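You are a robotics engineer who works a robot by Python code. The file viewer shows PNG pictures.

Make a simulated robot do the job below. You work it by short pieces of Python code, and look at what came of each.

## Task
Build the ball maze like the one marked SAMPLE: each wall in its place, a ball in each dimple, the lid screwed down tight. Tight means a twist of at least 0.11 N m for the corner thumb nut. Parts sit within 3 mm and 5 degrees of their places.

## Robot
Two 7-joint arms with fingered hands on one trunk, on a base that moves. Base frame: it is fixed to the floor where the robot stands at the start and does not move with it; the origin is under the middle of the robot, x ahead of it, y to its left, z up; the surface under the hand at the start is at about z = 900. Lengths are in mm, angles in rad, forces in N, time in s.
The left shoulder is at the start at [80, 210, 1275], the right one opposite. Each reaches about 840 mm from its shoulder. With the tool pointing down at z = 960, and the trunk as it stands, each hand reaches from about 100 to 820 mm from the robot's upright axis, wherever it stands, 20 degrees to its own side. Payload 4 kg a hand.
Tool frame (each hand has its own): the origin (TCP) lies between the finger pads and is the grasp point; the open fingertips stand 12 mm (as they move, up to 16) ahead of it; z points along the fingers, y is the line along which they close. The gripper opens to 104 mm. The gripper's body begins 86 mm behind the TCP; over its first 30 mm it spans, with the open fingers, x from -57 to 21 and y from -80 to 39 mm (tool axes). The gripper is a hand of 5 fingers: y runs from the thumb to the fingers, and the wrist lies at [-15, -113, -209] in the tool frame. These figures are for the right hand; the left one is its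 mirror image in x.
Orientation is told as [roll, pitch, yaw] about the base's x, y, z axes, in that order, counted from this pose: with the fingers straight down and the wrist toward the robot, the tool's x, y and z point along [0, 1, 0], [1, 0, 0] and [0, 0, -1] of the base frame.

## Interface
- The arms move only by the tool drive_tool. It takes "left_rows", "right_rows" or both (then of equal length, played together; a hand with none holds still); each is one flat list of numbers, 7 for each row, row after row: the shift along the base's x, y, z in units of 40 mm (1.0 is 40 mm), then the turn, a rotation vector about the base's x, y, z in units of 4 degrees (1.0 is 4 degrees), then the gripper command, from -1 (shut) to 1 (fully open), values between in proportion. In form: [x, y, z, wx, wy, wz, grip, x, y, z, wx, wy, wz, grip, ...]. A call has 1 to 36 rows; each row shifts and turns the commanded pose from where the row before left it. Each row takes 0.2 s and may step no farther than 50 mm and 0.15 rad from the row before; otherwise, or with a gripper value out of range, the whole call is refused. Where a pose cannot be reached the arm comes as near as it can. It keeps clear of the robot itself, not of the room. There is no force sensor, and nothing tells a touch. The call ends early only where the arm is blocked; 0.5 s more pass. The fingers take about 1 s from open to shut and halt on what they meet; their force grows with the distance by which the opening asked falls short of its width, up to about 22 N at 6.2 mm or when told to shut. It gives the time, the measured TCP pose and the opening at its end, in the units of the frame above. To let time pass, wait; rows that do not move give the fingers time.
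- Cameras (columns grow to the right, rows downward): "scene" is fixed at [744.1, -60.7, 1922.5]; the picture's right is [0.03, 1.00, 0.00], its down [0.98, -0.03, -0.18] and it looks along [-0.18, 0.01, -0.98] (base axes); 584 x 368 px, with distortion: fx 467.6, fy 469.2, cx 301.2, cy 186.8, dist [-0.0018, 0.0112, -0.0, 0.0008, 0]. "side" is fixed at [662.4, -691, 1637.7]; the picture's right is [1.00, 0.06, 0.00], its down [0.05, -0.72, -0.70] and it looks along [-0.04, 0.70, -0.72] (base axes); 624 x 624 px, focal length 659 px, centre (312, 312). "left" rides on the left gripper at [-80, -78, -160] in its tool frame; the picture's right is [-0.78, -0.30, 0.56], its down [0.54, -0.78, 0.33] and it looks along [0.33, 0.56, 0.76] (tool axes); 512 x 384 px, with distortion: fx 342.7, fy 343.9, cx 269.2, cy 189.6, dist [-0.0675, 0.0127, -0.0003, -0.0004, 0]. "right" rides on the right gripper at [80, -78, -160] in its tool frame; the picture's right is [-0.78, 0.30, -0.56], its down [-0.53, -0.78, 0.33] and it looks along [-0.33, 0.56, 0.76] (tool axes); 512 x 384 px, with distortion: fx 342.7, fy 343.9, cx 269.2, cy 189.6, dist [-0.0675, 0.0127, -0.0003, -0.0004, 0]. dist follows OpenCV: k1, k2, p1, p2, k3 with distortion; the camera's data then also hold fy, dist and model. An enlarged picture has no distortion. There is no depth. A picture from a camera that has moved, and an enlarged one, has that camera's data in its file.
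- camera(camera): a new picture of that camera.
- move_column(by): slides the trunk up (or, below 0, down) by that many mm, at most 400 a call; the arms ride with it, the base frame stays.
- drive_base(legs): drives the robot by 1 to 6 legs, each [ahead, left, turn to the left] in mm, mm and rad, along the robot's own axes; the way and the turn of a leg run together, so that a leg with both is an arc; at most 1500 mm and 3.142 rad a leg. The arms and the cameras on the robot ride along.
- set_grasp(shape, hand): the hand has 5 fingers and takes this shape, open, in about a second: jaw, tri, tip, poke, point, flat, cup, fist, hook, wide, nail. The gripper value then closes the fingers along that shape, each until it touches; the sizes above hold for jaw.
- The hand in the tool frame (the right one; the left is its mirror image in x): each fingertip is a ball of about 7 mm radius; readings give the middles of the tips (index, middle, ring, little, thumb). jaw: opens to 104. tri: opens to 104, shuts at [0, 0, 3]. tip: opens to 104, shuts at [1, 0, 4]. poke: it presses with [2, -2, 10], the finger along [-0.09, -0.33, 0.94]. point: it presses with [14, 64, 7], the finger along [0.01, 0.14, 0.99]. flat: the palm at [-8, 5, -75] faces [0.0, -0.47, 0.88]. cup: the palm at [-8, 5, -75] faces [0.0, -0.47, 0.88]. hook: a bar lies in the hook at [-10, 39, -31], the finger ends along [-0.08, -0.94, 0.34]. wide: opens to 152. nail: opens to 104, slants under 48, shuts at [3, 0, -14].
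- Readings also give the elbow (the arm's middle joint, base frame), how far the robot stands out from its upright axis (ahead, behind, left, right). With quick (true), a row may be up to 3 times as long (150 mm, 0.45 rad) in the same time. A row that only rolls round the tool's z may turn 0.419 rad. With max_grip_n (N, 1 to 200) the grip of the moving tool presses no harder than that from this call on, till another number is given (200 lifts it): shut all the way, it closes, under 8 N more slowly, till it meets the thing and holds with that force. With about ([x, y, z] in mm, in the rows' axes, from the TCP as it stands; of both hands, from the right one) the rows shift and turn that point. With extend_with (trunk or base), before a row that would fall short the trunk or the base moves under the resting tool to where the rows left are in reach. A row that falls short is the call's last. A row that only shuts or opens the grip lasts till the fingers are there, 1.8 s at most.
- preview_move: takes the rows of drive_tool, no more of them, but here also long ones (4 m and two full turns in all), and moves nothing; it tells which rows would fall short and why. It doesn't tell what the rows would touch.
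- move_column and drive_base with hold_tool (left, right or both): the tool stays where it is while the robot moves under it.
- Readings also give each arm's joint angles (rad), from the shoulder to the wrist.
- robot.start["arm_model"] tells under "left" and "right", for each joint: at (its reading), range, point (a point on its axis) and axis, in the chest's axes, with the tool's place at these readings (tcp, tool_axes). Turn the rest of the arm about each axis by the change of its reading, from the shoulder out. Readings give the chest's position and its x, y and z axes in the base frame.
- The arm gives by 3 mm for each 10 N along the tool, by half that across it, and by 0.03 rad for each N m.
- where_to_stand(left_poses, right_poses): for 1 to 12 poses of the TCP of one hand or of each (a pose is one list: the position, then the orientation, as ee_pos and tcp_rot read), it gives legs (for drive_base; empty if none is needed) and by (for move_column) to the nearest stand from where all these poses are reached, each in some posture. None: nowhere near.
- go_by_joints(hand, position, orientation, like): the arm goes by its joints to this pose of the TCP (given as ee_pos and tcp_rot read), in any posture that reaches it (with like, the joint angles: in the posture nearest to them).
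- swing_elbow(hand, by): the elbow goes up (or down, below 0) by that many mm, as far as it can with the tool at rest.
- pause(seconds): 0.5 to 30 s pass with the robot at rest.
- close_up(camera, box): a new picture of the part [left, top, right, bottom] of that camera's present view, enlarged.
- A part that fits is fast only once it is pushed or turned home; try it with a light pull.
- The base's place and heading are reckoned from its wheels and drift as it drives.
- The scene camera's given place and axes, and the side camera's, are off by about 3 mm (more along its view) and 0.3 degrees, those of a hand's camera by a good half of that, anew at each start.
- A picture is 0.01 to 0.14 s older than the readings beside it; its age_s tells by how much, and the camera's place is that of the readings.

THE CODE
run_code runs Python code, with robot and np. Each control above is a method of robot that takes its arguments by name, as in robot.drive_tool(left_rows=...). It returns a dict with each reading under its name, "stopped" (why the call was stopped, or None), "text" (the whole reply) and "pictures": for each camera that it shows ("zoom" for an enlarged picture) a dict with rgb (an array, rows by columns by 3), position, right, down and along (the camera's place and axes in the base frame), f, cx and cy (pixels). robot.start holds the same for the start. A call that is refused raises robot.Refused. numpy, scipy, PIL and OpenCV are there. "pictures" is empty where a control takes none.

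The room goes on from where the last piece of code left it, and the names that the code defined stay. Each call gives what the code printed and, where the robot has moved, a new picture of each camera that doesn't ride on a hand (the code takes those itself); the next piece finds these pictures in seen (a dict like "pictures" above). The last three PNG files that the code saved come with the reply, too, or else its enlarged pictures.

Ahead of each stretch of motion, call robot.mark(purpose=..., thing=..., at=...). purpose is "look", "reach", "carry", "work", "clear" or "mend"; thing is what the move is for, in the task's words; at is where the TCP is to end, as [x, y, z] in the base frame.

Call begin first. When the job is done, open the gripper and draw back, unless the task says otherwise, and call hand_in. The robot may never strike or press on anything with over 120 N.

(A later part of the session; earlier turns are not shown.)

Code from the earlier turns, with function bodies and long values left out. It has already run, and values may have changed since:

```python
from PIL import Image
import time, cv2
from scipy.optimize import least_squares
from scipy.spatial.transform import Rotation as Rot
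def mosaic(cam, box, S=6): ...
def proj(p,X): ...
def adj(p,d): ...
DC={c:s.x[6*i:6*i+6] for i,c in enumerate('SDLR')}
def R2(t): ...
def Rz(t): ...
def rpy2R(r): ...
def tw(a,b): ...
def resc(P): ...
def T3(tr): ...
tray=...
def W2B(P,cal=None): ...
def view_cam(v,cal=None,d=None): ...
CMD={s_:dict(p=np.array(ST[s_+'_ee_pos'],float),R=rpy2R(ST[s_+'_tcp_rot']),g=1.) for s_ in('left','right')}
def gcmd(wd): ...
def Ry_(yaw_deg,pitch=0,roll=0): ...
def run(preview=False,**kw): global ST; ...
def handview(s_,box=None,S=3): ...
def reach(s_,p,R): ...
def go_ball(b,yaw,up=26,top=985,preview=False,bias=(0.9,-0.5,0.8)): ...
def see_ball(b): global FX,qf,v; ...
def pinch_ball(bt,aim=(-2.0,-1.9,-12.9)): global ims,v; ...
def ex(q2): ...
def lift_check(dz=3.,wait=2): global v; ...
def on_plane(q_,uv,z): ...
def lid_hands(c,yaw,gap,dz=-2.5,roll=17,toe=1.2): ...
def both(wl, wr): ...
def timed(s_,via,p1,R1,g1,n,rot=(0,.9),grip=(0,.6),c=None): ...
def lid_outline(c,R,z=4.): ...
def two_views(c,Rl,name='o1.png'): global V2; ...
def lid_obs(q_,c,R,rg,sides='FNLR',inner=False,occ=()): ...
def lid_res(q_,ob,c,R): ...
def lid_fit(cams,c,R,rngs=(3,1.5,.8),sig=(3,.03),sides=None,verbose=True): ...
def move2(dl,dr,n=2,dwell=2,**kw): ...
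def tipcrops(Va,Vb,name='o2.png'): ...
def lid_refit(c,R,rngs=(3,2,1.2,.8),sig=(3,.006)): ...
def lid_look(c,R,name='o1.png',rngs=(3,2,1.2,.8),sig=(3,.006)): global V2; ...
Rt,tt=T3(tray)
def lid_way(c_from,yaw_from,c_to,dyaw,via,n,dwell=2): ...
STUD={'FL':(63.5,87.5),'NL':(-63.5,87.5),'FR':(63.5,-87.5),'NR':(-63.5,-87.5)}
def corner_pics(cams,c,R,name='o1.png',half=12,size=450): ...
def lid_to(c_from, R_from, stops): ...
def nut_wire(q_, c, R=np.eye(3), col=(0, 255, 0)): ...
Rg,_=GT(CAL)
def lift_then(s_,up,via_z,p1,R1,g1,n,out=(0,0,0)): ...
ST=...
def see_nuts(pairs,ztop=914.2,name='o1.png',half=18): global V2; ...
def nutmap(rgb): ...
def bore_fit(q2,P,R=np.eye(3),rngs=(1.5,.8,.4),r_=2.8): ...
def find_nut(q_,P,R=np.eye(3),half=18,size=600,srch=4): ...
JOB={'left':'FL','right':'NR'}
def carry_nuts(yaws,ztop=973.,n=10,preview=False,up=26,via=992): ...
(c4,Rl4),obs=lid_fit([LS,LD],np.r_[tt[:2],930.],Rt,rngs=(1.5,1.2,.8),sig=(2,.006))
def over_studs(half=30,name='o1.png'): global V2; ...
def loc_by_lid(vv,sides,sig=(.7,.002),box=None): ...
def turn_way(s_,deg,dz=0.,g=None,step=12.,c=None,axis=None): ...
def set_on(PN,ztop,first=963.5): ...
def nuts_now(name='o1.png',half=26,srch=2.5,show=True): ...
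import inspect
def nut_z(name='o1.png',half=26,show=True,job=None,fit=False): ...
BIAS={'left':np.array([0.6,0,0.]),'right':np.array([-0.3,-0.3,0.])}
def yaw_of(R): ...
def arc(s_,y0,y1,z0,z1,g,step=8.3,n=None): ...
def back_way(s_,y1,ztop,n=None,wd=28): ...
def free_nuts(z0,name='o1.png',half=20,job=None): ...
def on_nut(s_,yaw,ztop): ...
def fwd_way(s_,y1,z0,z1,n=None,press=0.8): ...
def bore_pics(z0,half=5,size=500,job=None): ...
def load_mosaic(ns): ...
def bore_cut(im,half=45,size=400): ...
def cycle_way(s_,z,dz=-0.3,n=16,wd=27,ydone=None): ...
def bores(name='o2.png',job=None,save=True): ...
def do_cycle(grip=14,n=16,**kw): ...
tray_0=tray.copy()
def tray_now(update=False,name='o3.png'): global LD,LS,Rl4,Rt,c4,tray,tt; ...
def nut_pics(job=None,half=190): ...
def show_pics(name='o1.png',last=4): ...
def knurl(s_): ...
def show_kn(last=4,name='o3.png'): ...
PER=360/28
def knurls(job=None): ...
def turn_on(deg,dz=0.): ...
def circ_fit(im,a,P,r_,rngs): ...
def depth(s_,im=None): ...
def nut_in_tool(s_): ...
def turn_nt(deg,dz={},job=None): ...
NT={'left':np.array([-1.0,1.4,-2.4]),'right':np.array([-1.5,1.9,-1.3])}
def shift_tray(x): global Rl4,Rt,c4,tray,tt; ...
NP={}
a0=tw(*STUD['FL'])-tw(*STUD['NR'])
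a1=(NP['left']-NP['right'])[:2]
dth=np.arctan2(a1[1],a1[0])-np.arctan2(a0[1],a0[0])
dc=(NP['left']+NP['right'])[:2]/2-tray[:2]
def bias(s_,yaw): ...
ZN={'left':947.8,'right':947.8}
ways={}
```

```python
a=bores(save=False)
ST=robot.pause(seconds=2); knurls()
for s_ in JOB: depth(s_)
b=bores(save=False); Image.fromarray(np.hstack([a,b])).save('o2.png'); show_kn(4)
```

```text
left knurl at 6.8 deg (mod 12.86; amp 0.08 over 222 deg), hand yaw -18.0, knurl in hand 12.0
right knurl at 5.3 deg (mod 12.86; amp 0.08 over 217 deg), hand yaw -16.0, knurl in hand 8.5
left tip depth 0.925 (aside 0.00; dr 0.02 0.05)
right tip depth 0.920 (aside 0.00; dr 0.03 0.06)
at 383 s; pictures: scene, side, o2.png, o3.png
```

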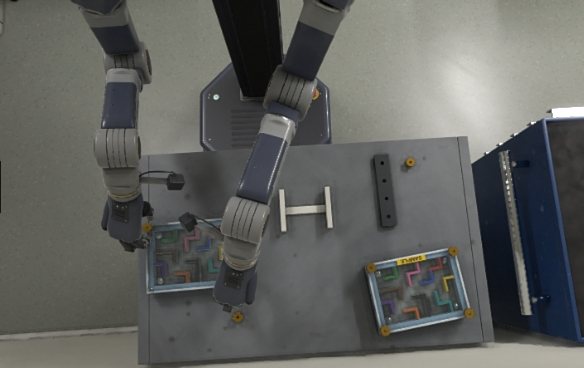

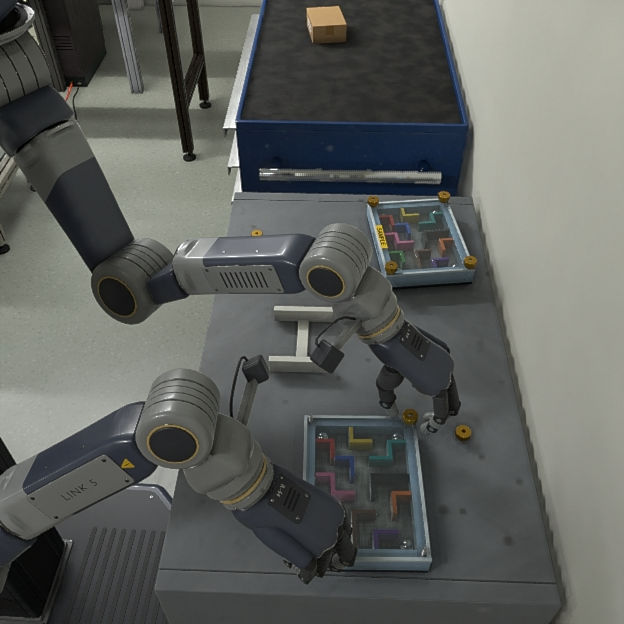

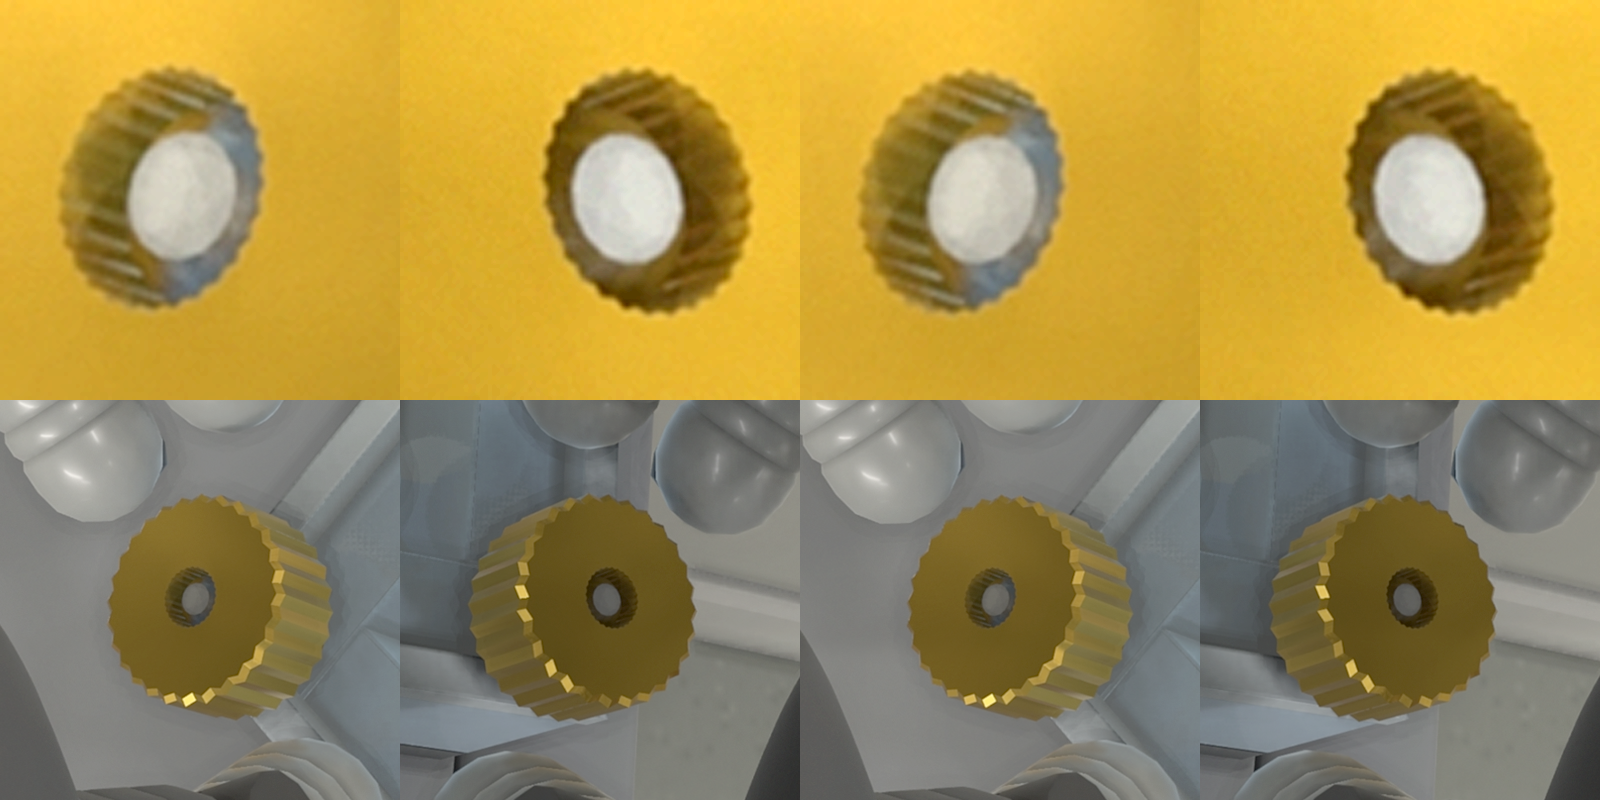

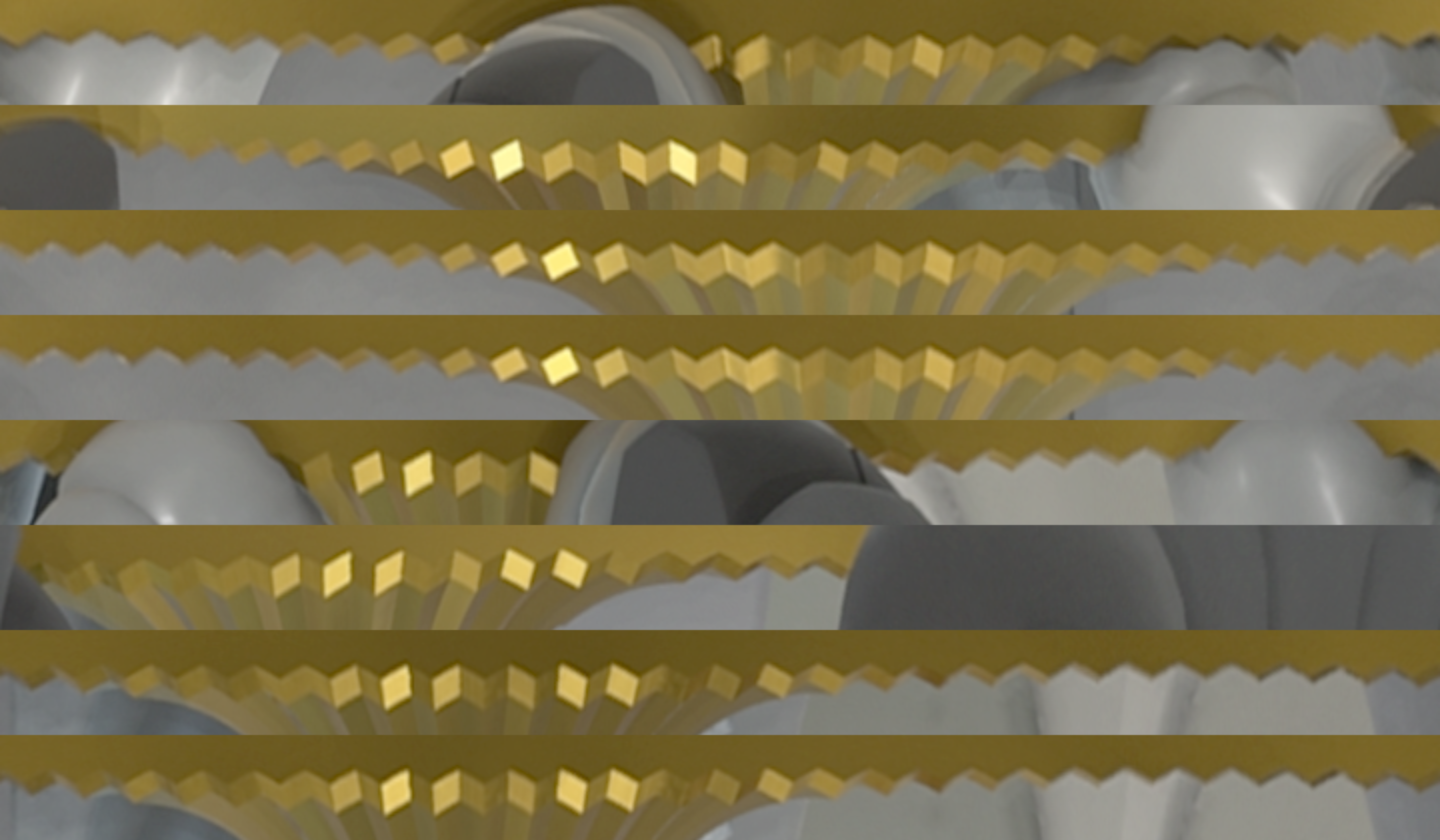

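```python
def shift_in_tool(s_,now,want): return CMD[s_]['R']@(np.array(now)-np.array(want))
pl=CMD['left']['p']+shift_in_tool('left',[1.2,-0.65,-2.3],[0.9,0.8,-2.0]); pr=CMD['right']['p']+shift_in_tool('right',[0.7,0.65,-1.2],[0.7,0.8,-1.6])
robot.mark(purpose='work',thing='thumb nut',at=[round(float(x),1) for x in pl])
run(left=[(pl,CMD['left']['R'],gcmd(24),1),(pl,CMD['left']['R'],-1,1)],right=[(pr,CMD['right']['R'],gcmd(24),1),(pr,CMD['right']['R'],-1,1)],max_grip_n=200)
knurls()
for s_ in JOB: NT[s_]=nut_in_tool(s_); depth(s_)
a=bores(save=False)
run(left=turn_way('left',-19.3,0,step=7.),max_grip_n=200); knurls()
for s_ in JOB: nut_in_tool(s_); depth(s_)
print(ST['left_fingertips'])
b=bores(save=False); Image.fromarray(np.hstack([a,b])).save('o2.png'); show_kn(3)
```

```text
left t 385.0 pos [ 751.5 -198.7  946.5] rot [ -0.23   0.23 -18.39] err [1.17 0.37 1.25] [-0.19  0.25 -0.4 ] w 13.9 tips [-9.9, 10.9, 3.6] [-0.6, -14.7, 2.1] elbow [383.3, -70.5, 1040.2] q [-0.57  0.73  0.27  1.2  -0.18 -1.27 -0.01] chest [151.5, -173.3, 1274.9]  
right t 385.0 pos [ 634.5 -379.   946.9] rot [  0.29   0.   -16.04] err [ 0.02 -0.52  0.41] [ 0.23 -0.12 -0.05] w 10.0 tips [9.1, 12.2, 3.9] [0.1, -13.4, 2.5] elbow [279.8, -414.5, 980.5] q [ 0.42  0.26 -0.56  1.92 -0.12 -1.54  0.42] chest [151.5, -173.3, 1274.9]  
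left knurl at 8.0 deg (mod 12.86; amp 0.08 over 156 deg), hand yaw -18.4, knurl in hand 0.6
right knurl at 4.4 deg (mod 12.86; amp 0.08 over 162 deg), hand yaw -16.0, knurl in hand 7.6
left nut in tool [ 1.18  0.57 -2.22]
left tip depth 0.836 (aside -0.00; dr 0.02 0.05)
right nut in tool [ 0.63  0.7  -1.72]
right tip depth 0.833 (aside -0.00; dr 0.03 0.06)
left t 386.0 pos [ 752.1 -196.9  945.7] rot [  0.17   0.17 -37.36] err [2.03 1.82 0.45] [ 0.19 -0.01 -0.06] w 13.3 tips [-8.9, 12.5, 4.5] [-2.5, -13.7, 1.8] elbow [396.6, -56.5, 1046.6] q [-0.48  0.76  0.26  1.16  0.07 -1.3  -0.41] chest [151.6, -173.0, 1274.9]  
left knurl at 6.4 deg (mod 12.86; amp 0.05 over 134 deg), hand yaw -37.4, knurl in hand 5.2
right knurl at 4.3 deg (mod 12.86; amp 0.07 over 158 deg), hand yaw -16.0, knurl in hand 7.4
left nut in tool [-0.02  0.3  -3.14]
left tip depth 0.844 (aside 0.00; dr 0.02 0.05)
right nut in tool [ 0.52  0.65 -1.72]
right tip depth 0.834 (aside -0.00; dr 0.03 0.06)
[[-8.9, 12.5, 4.5], [11.5, 10.1, 3.4], [24.4, -5.4, -65.8], [37.3, -6.1, -70.2], [-2.5, -13.7, 1.8]]
at 386 s; pictures: scene, side, o2.png, o3.png
```

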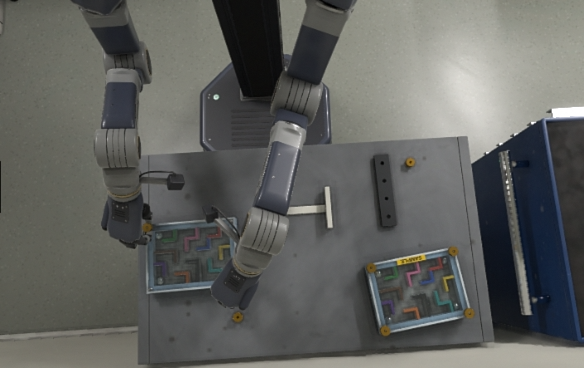

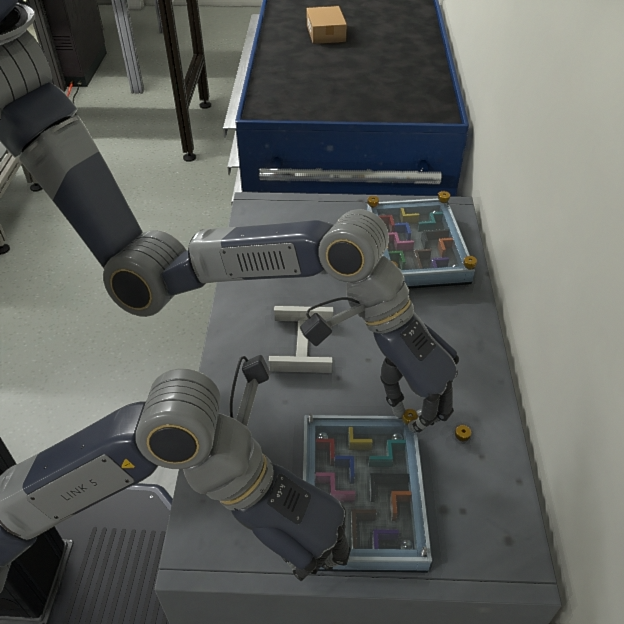

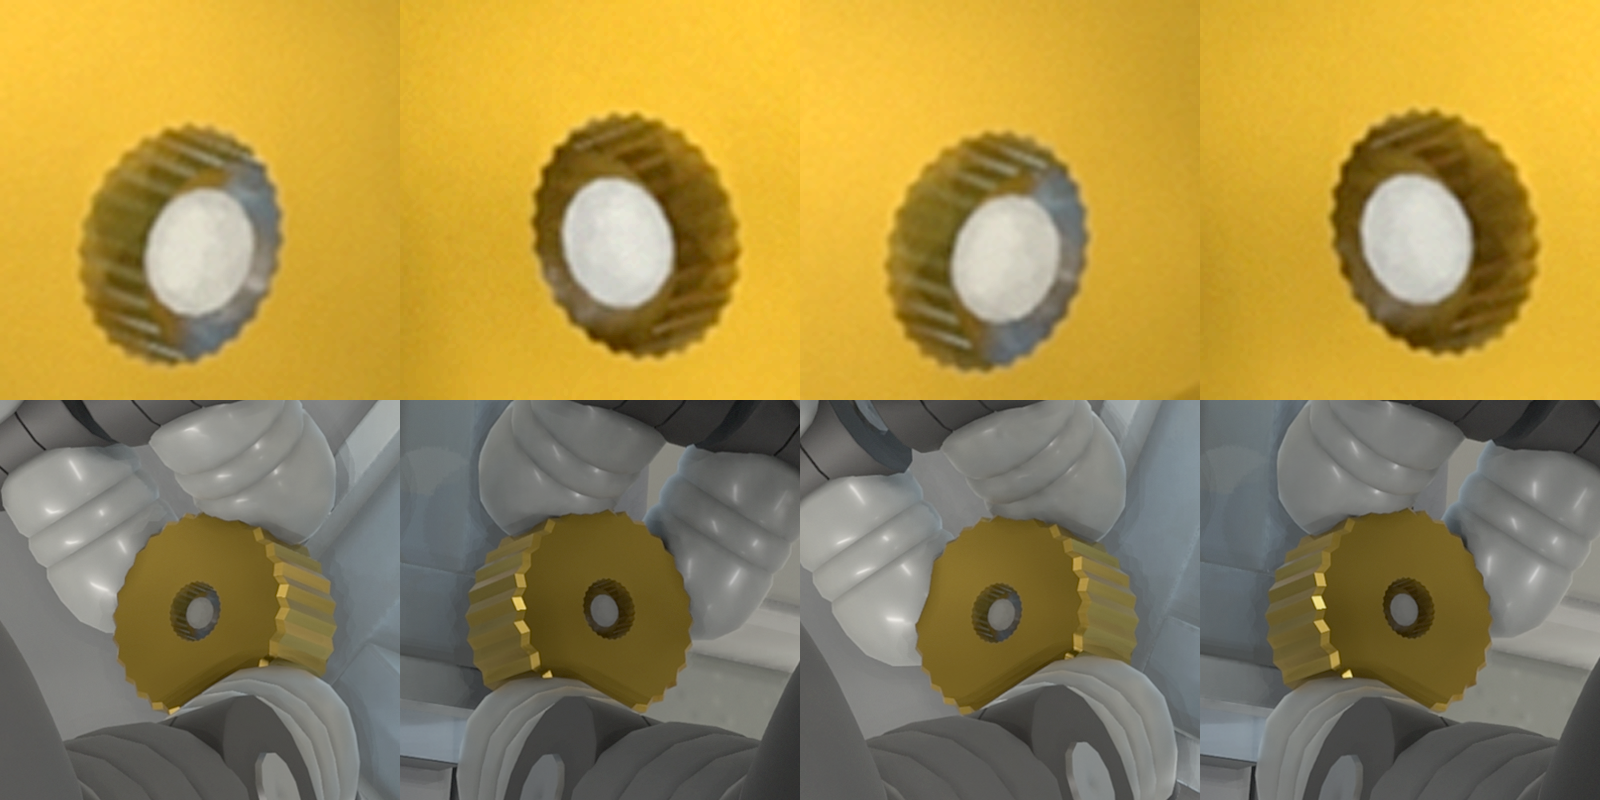

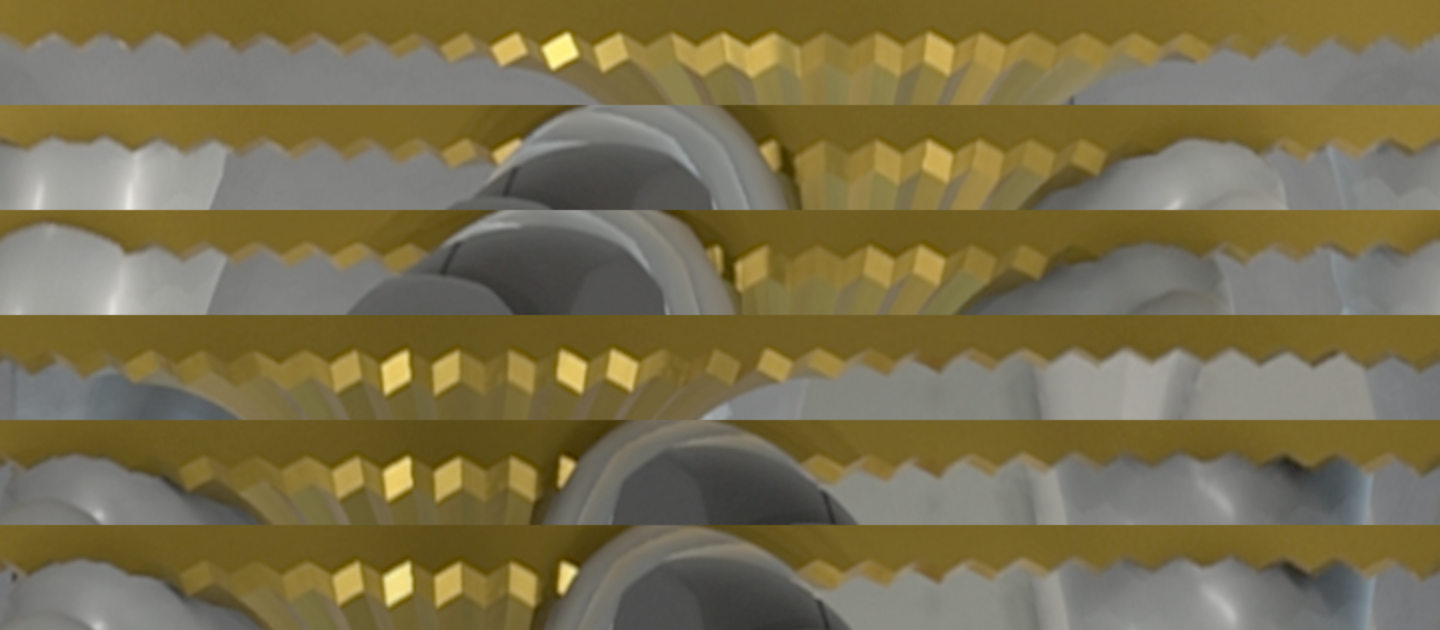

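```python
NT['left']=np.array([0.3,0.3,-2.5])
run(left=turn_way('left',-12,0.3,step=6.),max_grip_n=200); knurls()
for s_ in JOB: nut_in_tool(s_); depth(s_)
print(ST['left_fingertips']); a=bores(save=False)
Image.fromarray(a).save('o2.png'); show_kn(3)
```

```text
left t 386.9 pos [ 753.1 -196.6  947.1] rot [  0.     0.11 -49.39] err [3.04 2.03 1.55] [ 0.04  0.03 -0.1 ] w 12.6 tips [-8.9, 12.5, 4.5] [0.7, -14.5, 2.1] elbow [411.4, -50.0, 1052.7] q [-0.42  0.8   0.25  1.09  0.2  -1.35 -0.65] chest [152.5, -172.4, 1274.4]  
left knurl at 7.7 deg (mod 12.86; amp 0.07 over 120 deg), hand yaw -49.4, knurl in hand 5.7
right knurl at 5.0 deg (mod 12.86; amp 0.06 over 145 deg), hand yaw -16.0, knurl in hand 8.2
left nut in tool [-0.77  0.72 -1.57]
left tip depth 0.805 (aside -0.00; dr 0.02 0.05)
right nut in tool [ 0.25  1.08 -1.82]
right tip depth 0.833 (aside -0.00; dr 0.03 0.06)
[[-8.9, 12.5, 4.5], [9.0, 9.9, 2.9], [24.5, -4.0, -65.6], [35.5, -6.1, -70.7], [0.7, -14.5, 2.1]]
at 387 s; pictures: scene, side, o2.png, o3.png
```

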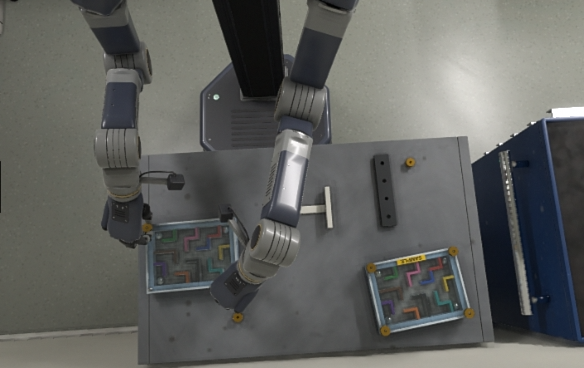

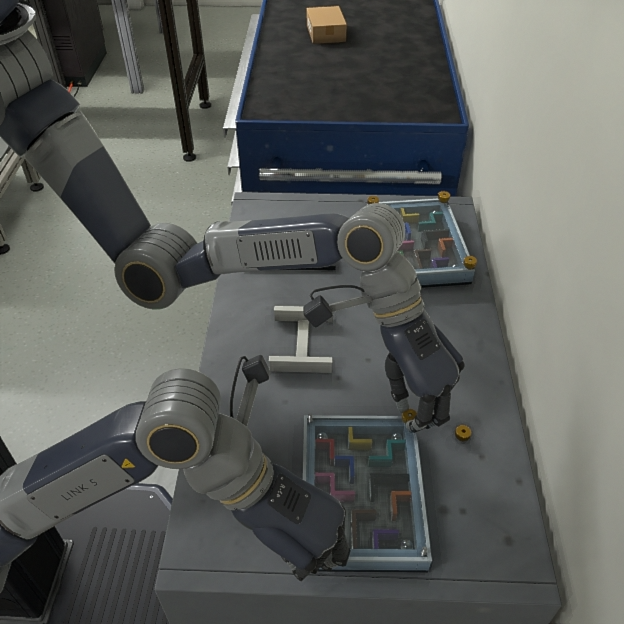

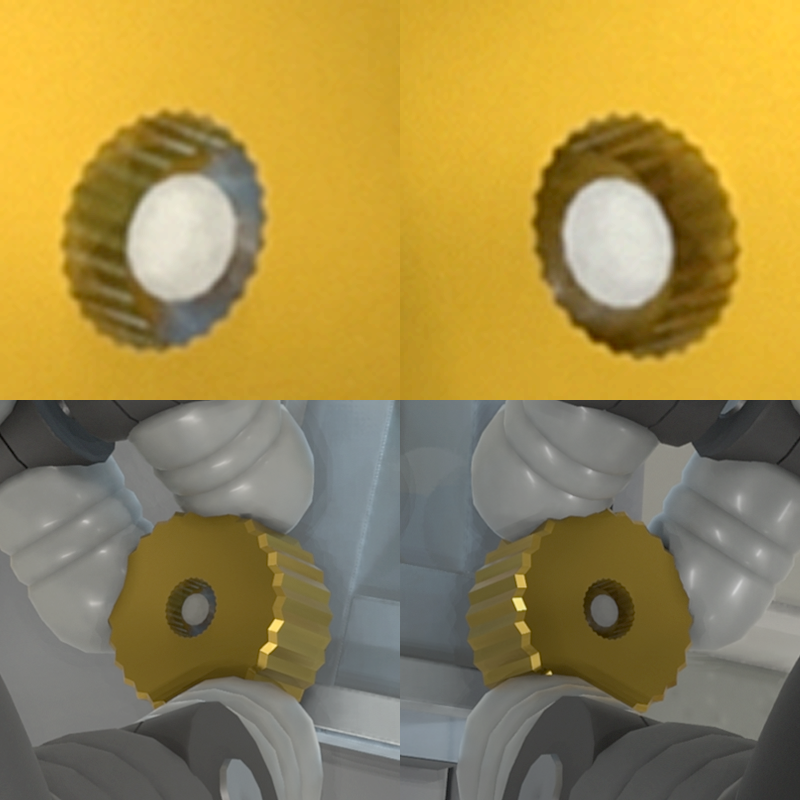

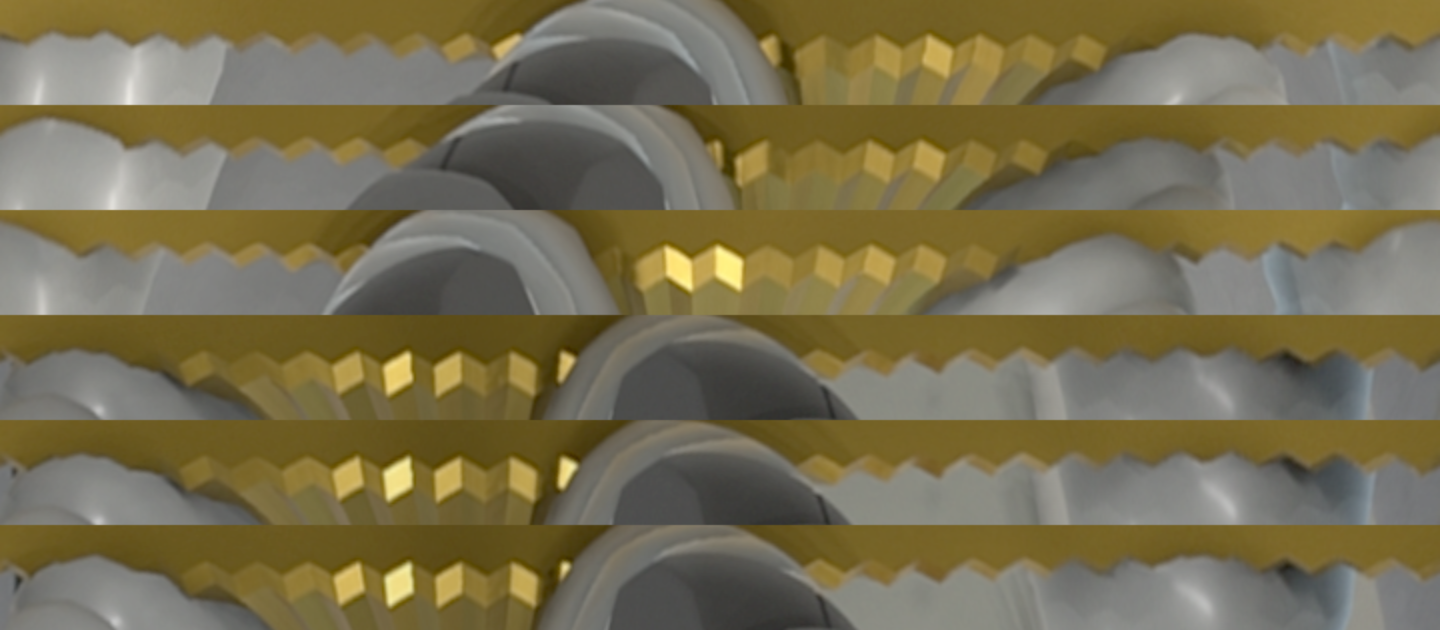

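```python
def bore_outline(s_,im=None,z=None):
    im=im or mosaic(s_,[225,200,345,320] if s_=='left' else [190,200,310,320]); a=cv2.GaussianBlur(im['rgb'].astype(np.float32),(0,0),.7); ratio=(a[...,0]+4)/(a[...,2]+4)
    c=bore_cut(im['rgb'])+([-14,-4] if s_=='left' else [14,-4]); yy,xx=np.mgrid[:a.shape[0],:a.shape[1]]
    m=((ratio<1.45)&(np.hypot(xx-c[0],yy-c[1])<42)).astype(np.uint8); g=a.mean(2); m&=(g>0.72*np.percentile(g[m>0],90)).astype(np.uint8)
    m=cv2.morphologyEx(m,cv2.MORPH_OPEN,cv2.getStructuringElement(cv2.MORPH_ELLIPSE,(15,15))); n,lab,st,ce=cv2.connectedComponentsWithStats(m); u=ce[1+st[1:,4].argmax()]
    z=z or ST[s_+'_ee_pos'][2]+1.5; Pt,d1=circ_fit(im,a,on_plane(im,u,z-1),1.5,(.45,.25)); Pb,d2=circ_fit(im,a,Pt+[0,0,.9],2.8,(.55,.3))
    ang=np.radians(np.arange(0,360,.5)); rr=np.arange(2.3,3.4,.02); pts=Pb+np.stack([rr[:,None]*np.cos(ang),rr[:,None]*np.sin(ang),0*rr[:,None]*ang],-1); U=proj(im,pts.reshape(-1,3)).reshape(len(rr),len(ang),2).astype(np.float32)
    pol=cv2.remap(a[...,0],U[...,0],U[...,1],cv2.INTER_CUBIC); prof=pol[20:33].mean(0); F=np.fft.rfft(prof-prof.mean())
    return pol,F
pols=[]
for s_ in JOB:
    pol,F=bore_outline(s_); k=15+np.argsort(-np.abs(F[15:60]))[:4]; print(s_,k,np.abs(F[k]).round()); pols.append(pol/pol.max()*255)
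Image.fromarray(cv2.resize(np.vstack(pols).astype(np.uint8),None,fx=2,fy=2)).save('o2.png')
```

```text
left [28 26 29 18] [1528.  340.  194.  146.]
right [28 29 27 26] [1461.  208.  204.  179.]
at 387 s; pictures: o2.png
```

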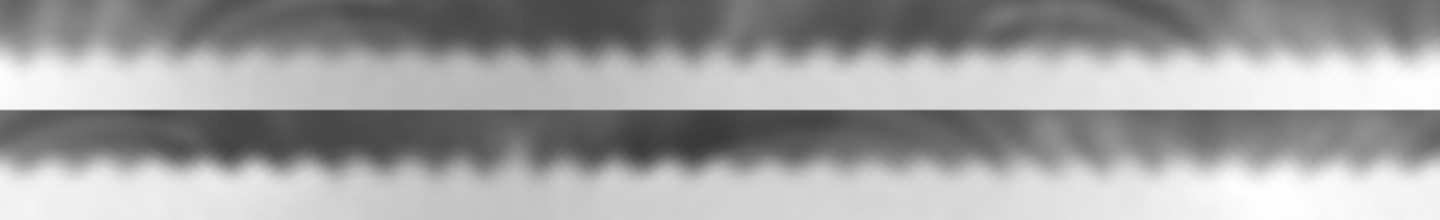

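```python
def phase(s_):
    im=mosaic(s_,[225,200,345,320] if s_=='left' else [190,200,310,320]); pol,F=bore_outline(s_,im); ph=np.degrees(-np.angle(F[28]))/28%PER; yw=np.degrees(ST[s_+'_tcp_rot'][2]); T=np.array(ST[s_+'_fingertips'])[[0,1,4],:2]
    print('%s: nut at %.2f, hand yaw %.1f, nut in hand %.2f, tips %s'%(s_,ph,yw,(ph-yw)%PER,T.tolist()),end=' ; '); depth(s_,im); return ph
for s_ in JOB: phase(s_)
NT['left']=np.array([-0.2,0.6,-1.8])
for i in range(2):
    run(left=turn_way('left',-6.4,0,step=7.),max_grip_n=200)
    for s_ in JOB: phase(s_)
    nut_in_tool('left')
bores();
```

```text
left: nut at 11.92, hand yaw -49.4, nut in hand 9.88, tips [[-8.9, 12.5], [9.0, 9.9], [0.7, -14.5]] ; left tip depth 0.804 (aside -0.00; dr 0.02 0.05)
right: nut at 12.16, hand yaw -16.0, nut in hand 2.49, tips [[8.9, 11.3], [-9.4, 10.4], [0.1, -13.4]] ; right tip depth 0.836 (aside -0.00; dr 0.03 0.06)
left t 387.6 pos [ 753.1 -196.7  947.2] rot [  0.11   0.29 -55.92] err [2.97 1.9  1.65] [ 0.25  0.03 -0.23] w 12.0 tips [-8.9, 12.5, 4.5] [0.7, -14.5, 2.1] elbow [419.2, -48.3, 1059.0] q [-0.4   0.83  0.24  1.04  0.26 -1.38 -0.78] chest [152.2, -172.5, 1274.4]  
left: nut at 6.43, hand yaw -55.9, nut in hand 10.92, tips [[-8.9, 12.5], [9.0, 9.9], [0.7, -14.5]] ; left tip depth 0.802 (aside -0.01; dr 0.02 0.04)
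right: nut at 12.35, hand yaw -16.2, nut in hand 2.79, tips [[9.7, 11.5], [-10.1, 11.7], [-0.1, -12.6]] ; right tip depth 0.822 (aside -0.00; dr 0.02 0.05)
left nut in tool [-1.15  0.38 -1.97]
left t 388.2 pos [ 753.1 -196.9  947.2] rot [  0.06   0.23 -62.11] err [2.9  1.69 1.65] [ 0.18  0.02 -0.02] w 12.5 tips [-8.9, 12.5, 4.5] [0.7, -14.5, 2.1] elbow [425.9, -43.6, 1066.5] q [-0.37  0.86  0.23  0.98  0.32 -1.41 -0.89] chest [152.2, -172.7, 1274.4]  
left: nut at 2.10, hand yaw -62.1, nut in hand 12.78, tips [[-8.9, 12.5], [9.0, 9.9], [0.7, -14.5]] ; left tip depth 0.792 (aside -0.00; dr 0.02 0.05)
right: nut at 12.49, hand yaw -16.2, nut in hand 2.93, tips [[9.7, 11.5], [-10.1, 11.7], [-0.1, -12.6]] ; right tip depth 0.824 (aside 0.00; dr 0.02 0.05)
left nut in tool [-1.05  0.46 -1.67]
at 388 s; pictures: scene, side, o2.png
```

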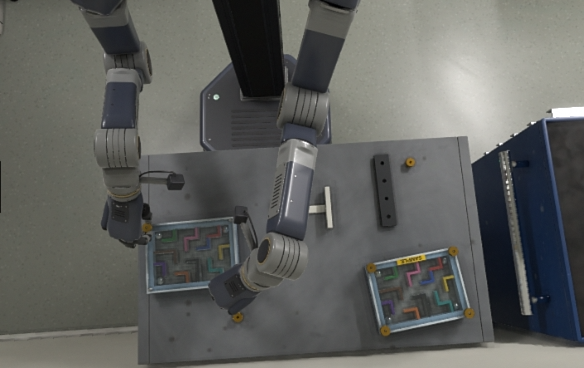

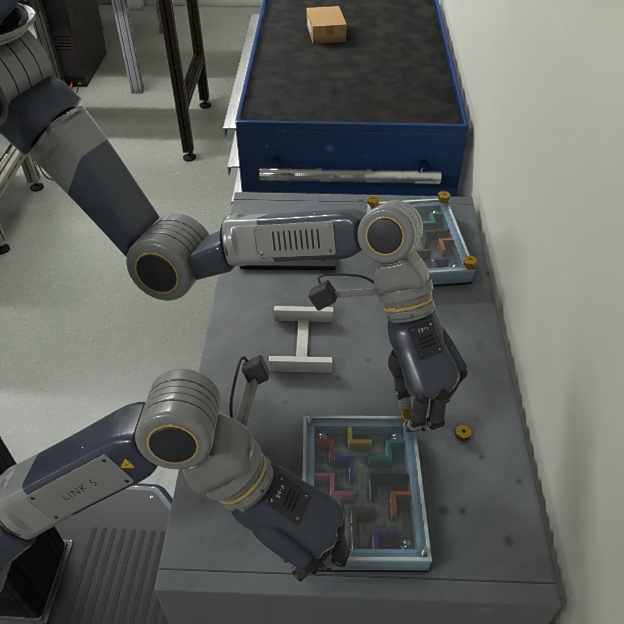

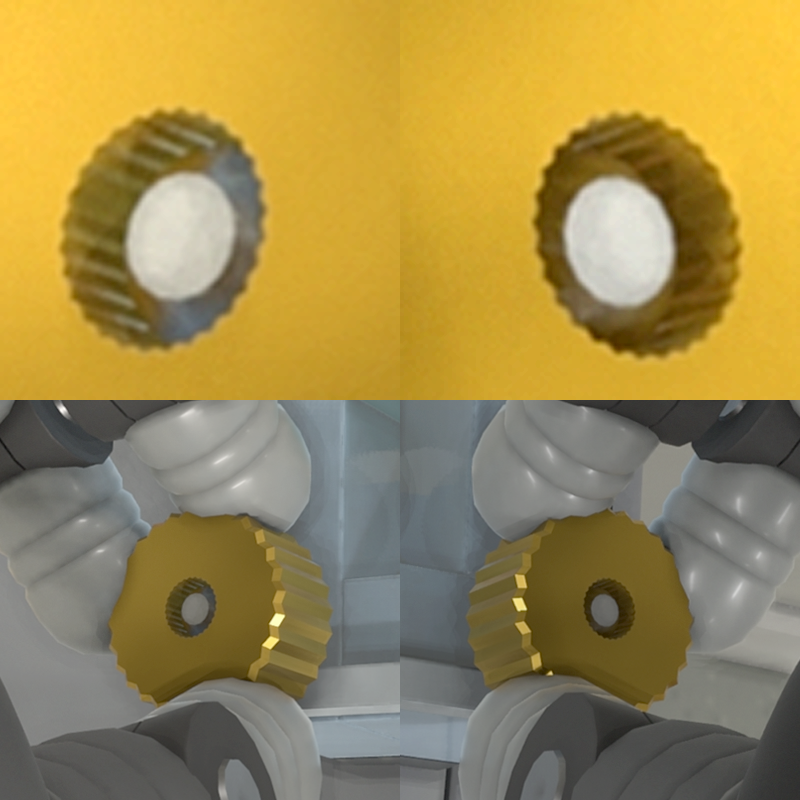

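```python
def snug(s_,steps,deg=9.,stop=2.0):
    ph=phase(s_)
    for i in range(steps):
        run(**{s_:turn_way(s_,-deg,0,step=7.)},max_grip_n=200); p2=phase(s_); d=(ph-p2+1.5)%PER-1.5; ph=p2; r=nut_in_tool(s_); print('   nut turned %.1f of %.1f'%(d,deg))
        if d<stop or np.hypot(r[0],r[1]-.8)>3: break
NT['left']=np.array([-0.5,0.6,-1.8])
snug('left',2); bores();
```

```text
left: nut at 2.09, hand yaw -62.1, nut in hand 12.77, tips [[-8.9, 12.5], [9.0, 9.9], [0.7, -14.5]] ; left tip depth 0.794 (aside 0.00; dr 0.02 0.05)
left t 389.1 pos [ 753.2 -196.5  947.2] rot [ -0.23   0.4  -70.99] err [2.88 2.12 1.65] [0.26 0.31 0.1 ] w 12.7 tips [-9.4, 13.5, 3.9] [-1.2, -14.6, 2.6] elbow [443.0, -40.2, 1079.6] q [-0.34  0.92  0.22  0.88  0.38 -1.46 -1.05] chest [152.2, -172.8, 1274.3]  
left: nut at 12.30, hand yaw -71.0, nut in hand 6.15, tips [[-9.4, 13.5], [10.3, 9.3], [-1.2, -14.6]] ; left tip depth 0.789 (aside 0.00; dr 0.01 0.04)
left nut in tool [-1.25  0.99 -1.84]
   nut turned 2.6 of 9.0
left t 389.9 pos [ 753.2 -197.3  946.3] rot [  0.06   0.29 -80.04] err [2.77 1.38 0.75] [ 0.25 -0.05  0.05] w 12.7 tips [-8.1, 13.0, 4.3] [3.6, -13.1, 1.2] elbow [456.2, -39.3, 1094.8] q [-0.3   0.98  0.2   0.76  0.43 -1.5  -1.21] chest [152.5, -172.8, 1274.4]  
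left: nut at 0.10, hand yaw -80.0, nut in hand 3.00, tips [[-8.1, 13.0], [8.5, 7.9], [3.6, -13.1]] ; left tip depth 0.800 (aside 0.01; dr 0.03 0.06)
left nut in tool [-2.48 -0.19 -2.26]
   nut turned -0.7 of 9.0
at 390 s; pictures: scene, side, o2.png
```

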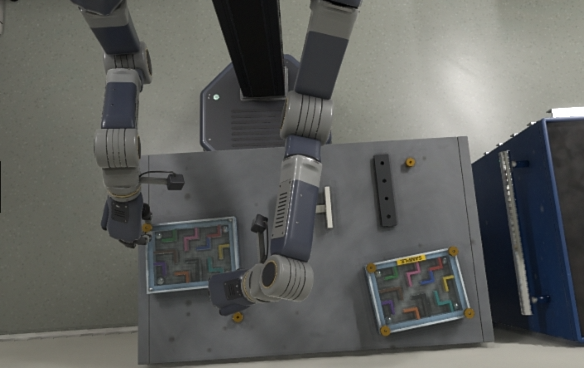

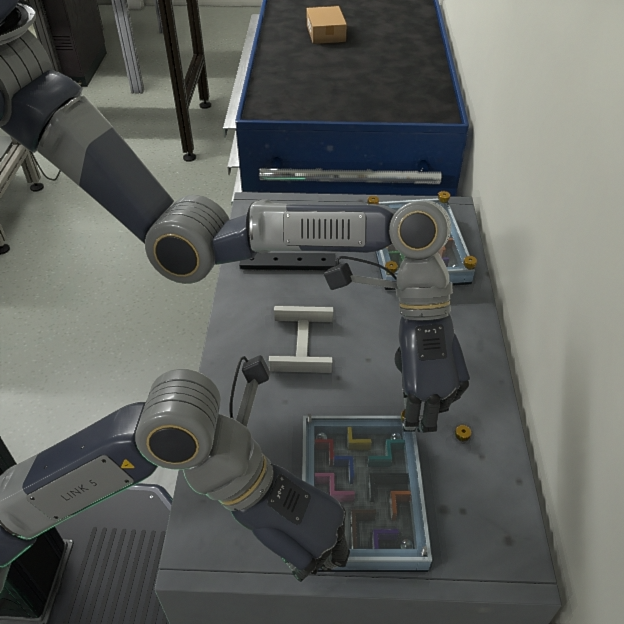

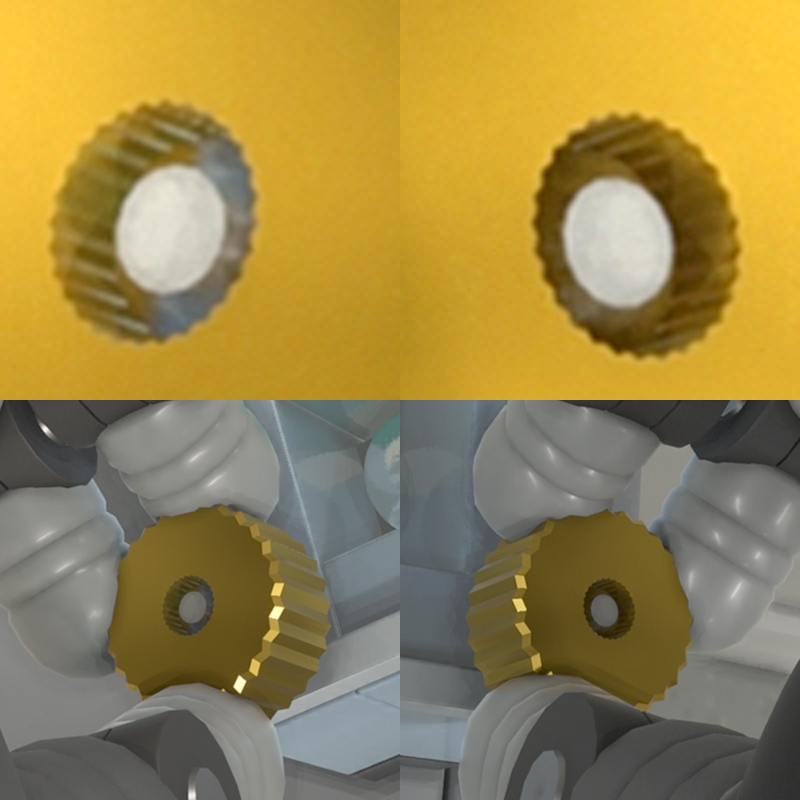

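```python
BEF={s_:handview(s_,[0,0,512,384],3) for s_ in JOB}
Image.fromarray(np.hstack([cv2.resize((255*(BEF[s_]['p']['rgb']/255.)**.7).astype(np.uint8),(800,600)) for s_ in JOB])).save('o2.png'); print(BEF['left']['p']['rgb'].shape)
```

```text
(1160, 1547, 3)
at 390 s; pictures: o2.png
```

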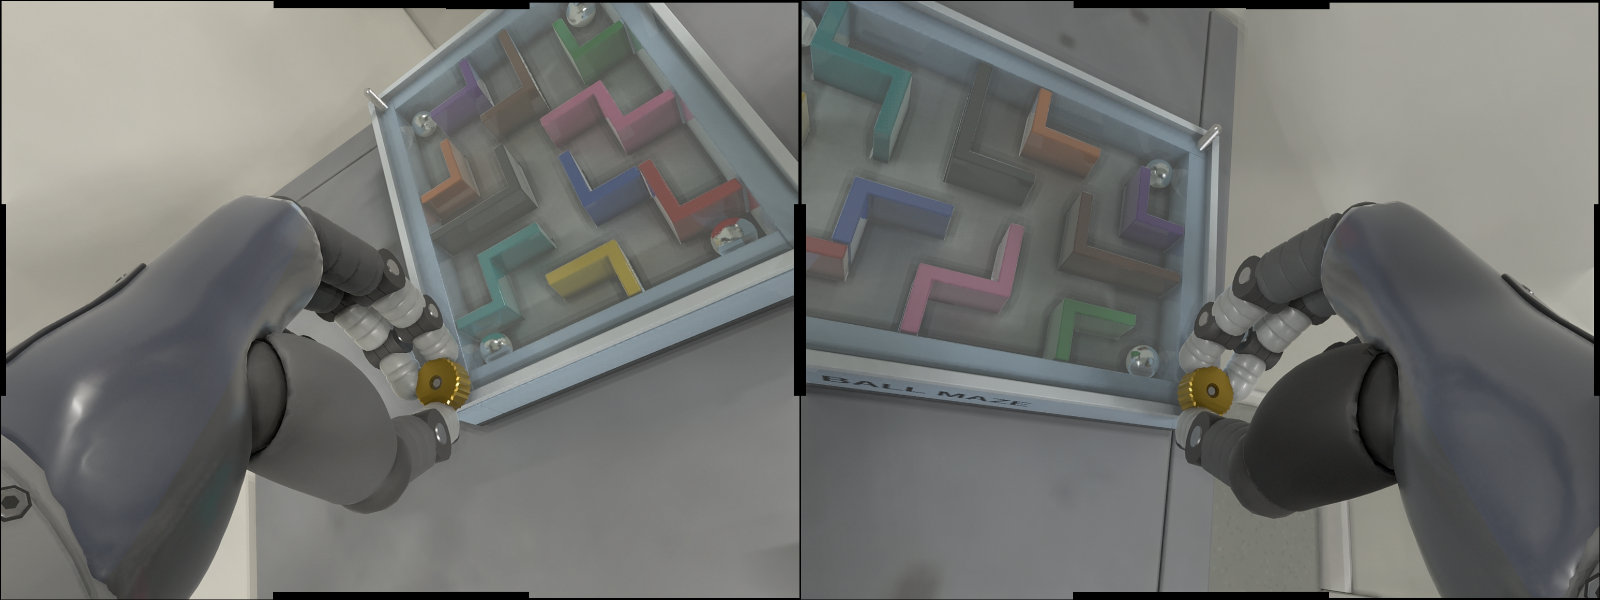

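```python
def snap(sides):
    d={s_:view_cam(handview(s_,[0,0,512,384],3)) for s_ in sides}
    d['D']=adj(mosaic('side',[285,400,455,585]),DC['D']); d['S']=adj(mosaic('scene',[132,208,246,305]),DC['S']); return d
def tray_motion(qa,qb,dof6,z=925.):
    ga,gb=[cv2.GaussianBlur(cv2.cvtColor(q['rgb'],cv2.COLOR_RGB2GRAY),(0,0),1.) for q in(qa,qb)]; h,w_=min(ga.shape[0],gb.shape[0]),min(ga.shape[1],gb.shape[1]); ga,gb=ga[:h,:w_],gb[:h,:w_]
    m=np.zeros_like(ga); cv2.fillPoly(m,[np.clip(proj(qa,[np.r_[tw(a,b),z] for a,b in((-58,-80),(58,-80),(58,80),(-58,80))]),-5000,5000).astype(np.int32)],255)
    hsv=cv2.cvtColor(qa['rgb'][:h,:w_],cv2.COLOR_RGB2HSV); m&=cv2.dilate(((hsv[...,1]>105)&(hsv[...,2]>45)).astype(np.uint8)*255,np.ones((9,9))); m&=cv2.erode((ga>3).astype(np.uint8)*255,np.ones((41,41)),borderValue=0)
    p0=cv2.goodFeaturesToTrack(ga,300,.01,8,mask=m,blockSize=7); p1,ok,_=cv2.calcOpticalFlowPyrLK(ga,gb,p0,None,winSize=(25,25),maxLevel=3,criteria=(3,50,.001)); ok=ok[:,0]>0; p0,p1=p0[ok,0],p1[ok,0]+[qa['cx']-qb['cx'],qa['cy']-qb['cy']]
    P=np.array([on_plane(qa,u,z) for u in p0]); c=np.r_[tray[:2],z]
    def res(x):
        x=x if dof6 else np.r_[x[0],x[1],0,0,0,x[2]]
        return ((proj(qa,Rot.from_rotvec(x[3:]).apply(P-c)+c+x[:3])-p1)/.15).ravel()
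    s=least_squares(res,np.zeros(6 if dof6 else 3),loss='cauchy',x_scale=[1,1,1,.01,.01,.01] if dof6 else [1,1,.01]); k=3 if dof6 else 2
    return s.x[:k],np.degrees(s.x[k:]),len(P),np.median(np.abs(s.fun))*.15*1.48
def spring(A,B,sides):
    r={k:tray_motion(A[k],B[k],k in('left','right')) for k in A}
    for k,v in r.items(): print('  ',k,v[0].round(2),v[1].round(3),v[2],'%.2f px'%v[3])
    ty=(r['D'][1][-1]+r['S'][1][-1])/2
    for s_ in sides: d=ty-r[s_][1][-1]; print(s_,'hand turned %.3f deg -> twist let go %.3f N m'%(d,-np.radians(d)/.03))
A=snap(JOB)
robot.mark(purpose='work',thing='thumb nut',at=[round(float(x),1) for x in CMD['left']['p']])
run(left=[(CMD['left']['p'],CMD['left']['R'],gcmd(27),1)])
B=snap(JOB); spring(A,B,JOB)
for s_ in JOB: phase(s_); nut_in_tool(s_)
```

```text
left t 391.4 pos [ 751.6 -199.3  947.3] rot [  0.06   0.52 -80.21] err [ 1.17 -0.62  1.75] [ 0.47 -0.01 -0.12] w 27.7 tips [-7.5, 19.5, 3.8] [-0.5, -23.3, 2.6] elbow [454.3, -37.0, 1092.4] q [-0.31  0.98  0.2   0.76  0.43 -1.5  -1.21] chest [151.9, -173.1, 1274.1]  
   left [-1.15  5.54  1.76] [2.56 1.95 1.72] 32 9.11 px
   right [-3.24  3.51 -3.32] [-0.12 -3.15  1.58] 44 10.34 px
   D [-4.04  3.81] [3.17] 97 1.29 px
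   S [-4.14  3.9 ] [3.1] 65 0.77 px
left hand turned 1.415 deg -> twist let go -0.823 N m
right hand turned 1.554 deg -> twist let go -0.904 N m
left: nut at 4.05, hand yaw -80.2, nut in hand 7.12, tips [[-7.5, 19.5], [9.5, 19.8], [-0.5, -23.3]] ; left tip depth 0.726 (aside 0.01; dr 0.01 -0.01)
left nut in tool [-8.27 -8.91 -1.62]
right: nut at 2.69, hand yaw -16.0, nut in hand 5.88, tips [[8.9, 12.8], [-9.1, 11.8], [-0.2, -13.2]] ; right tip depth 0.832 (aside -0.00; dr 0.03 0.05)
right nut in tool [ 1.07  1.56 -1.71]
at 391 s; pictures: scene, side, 2912_zoom.png, 2913_zoom.png, 2914_zoom.png
```

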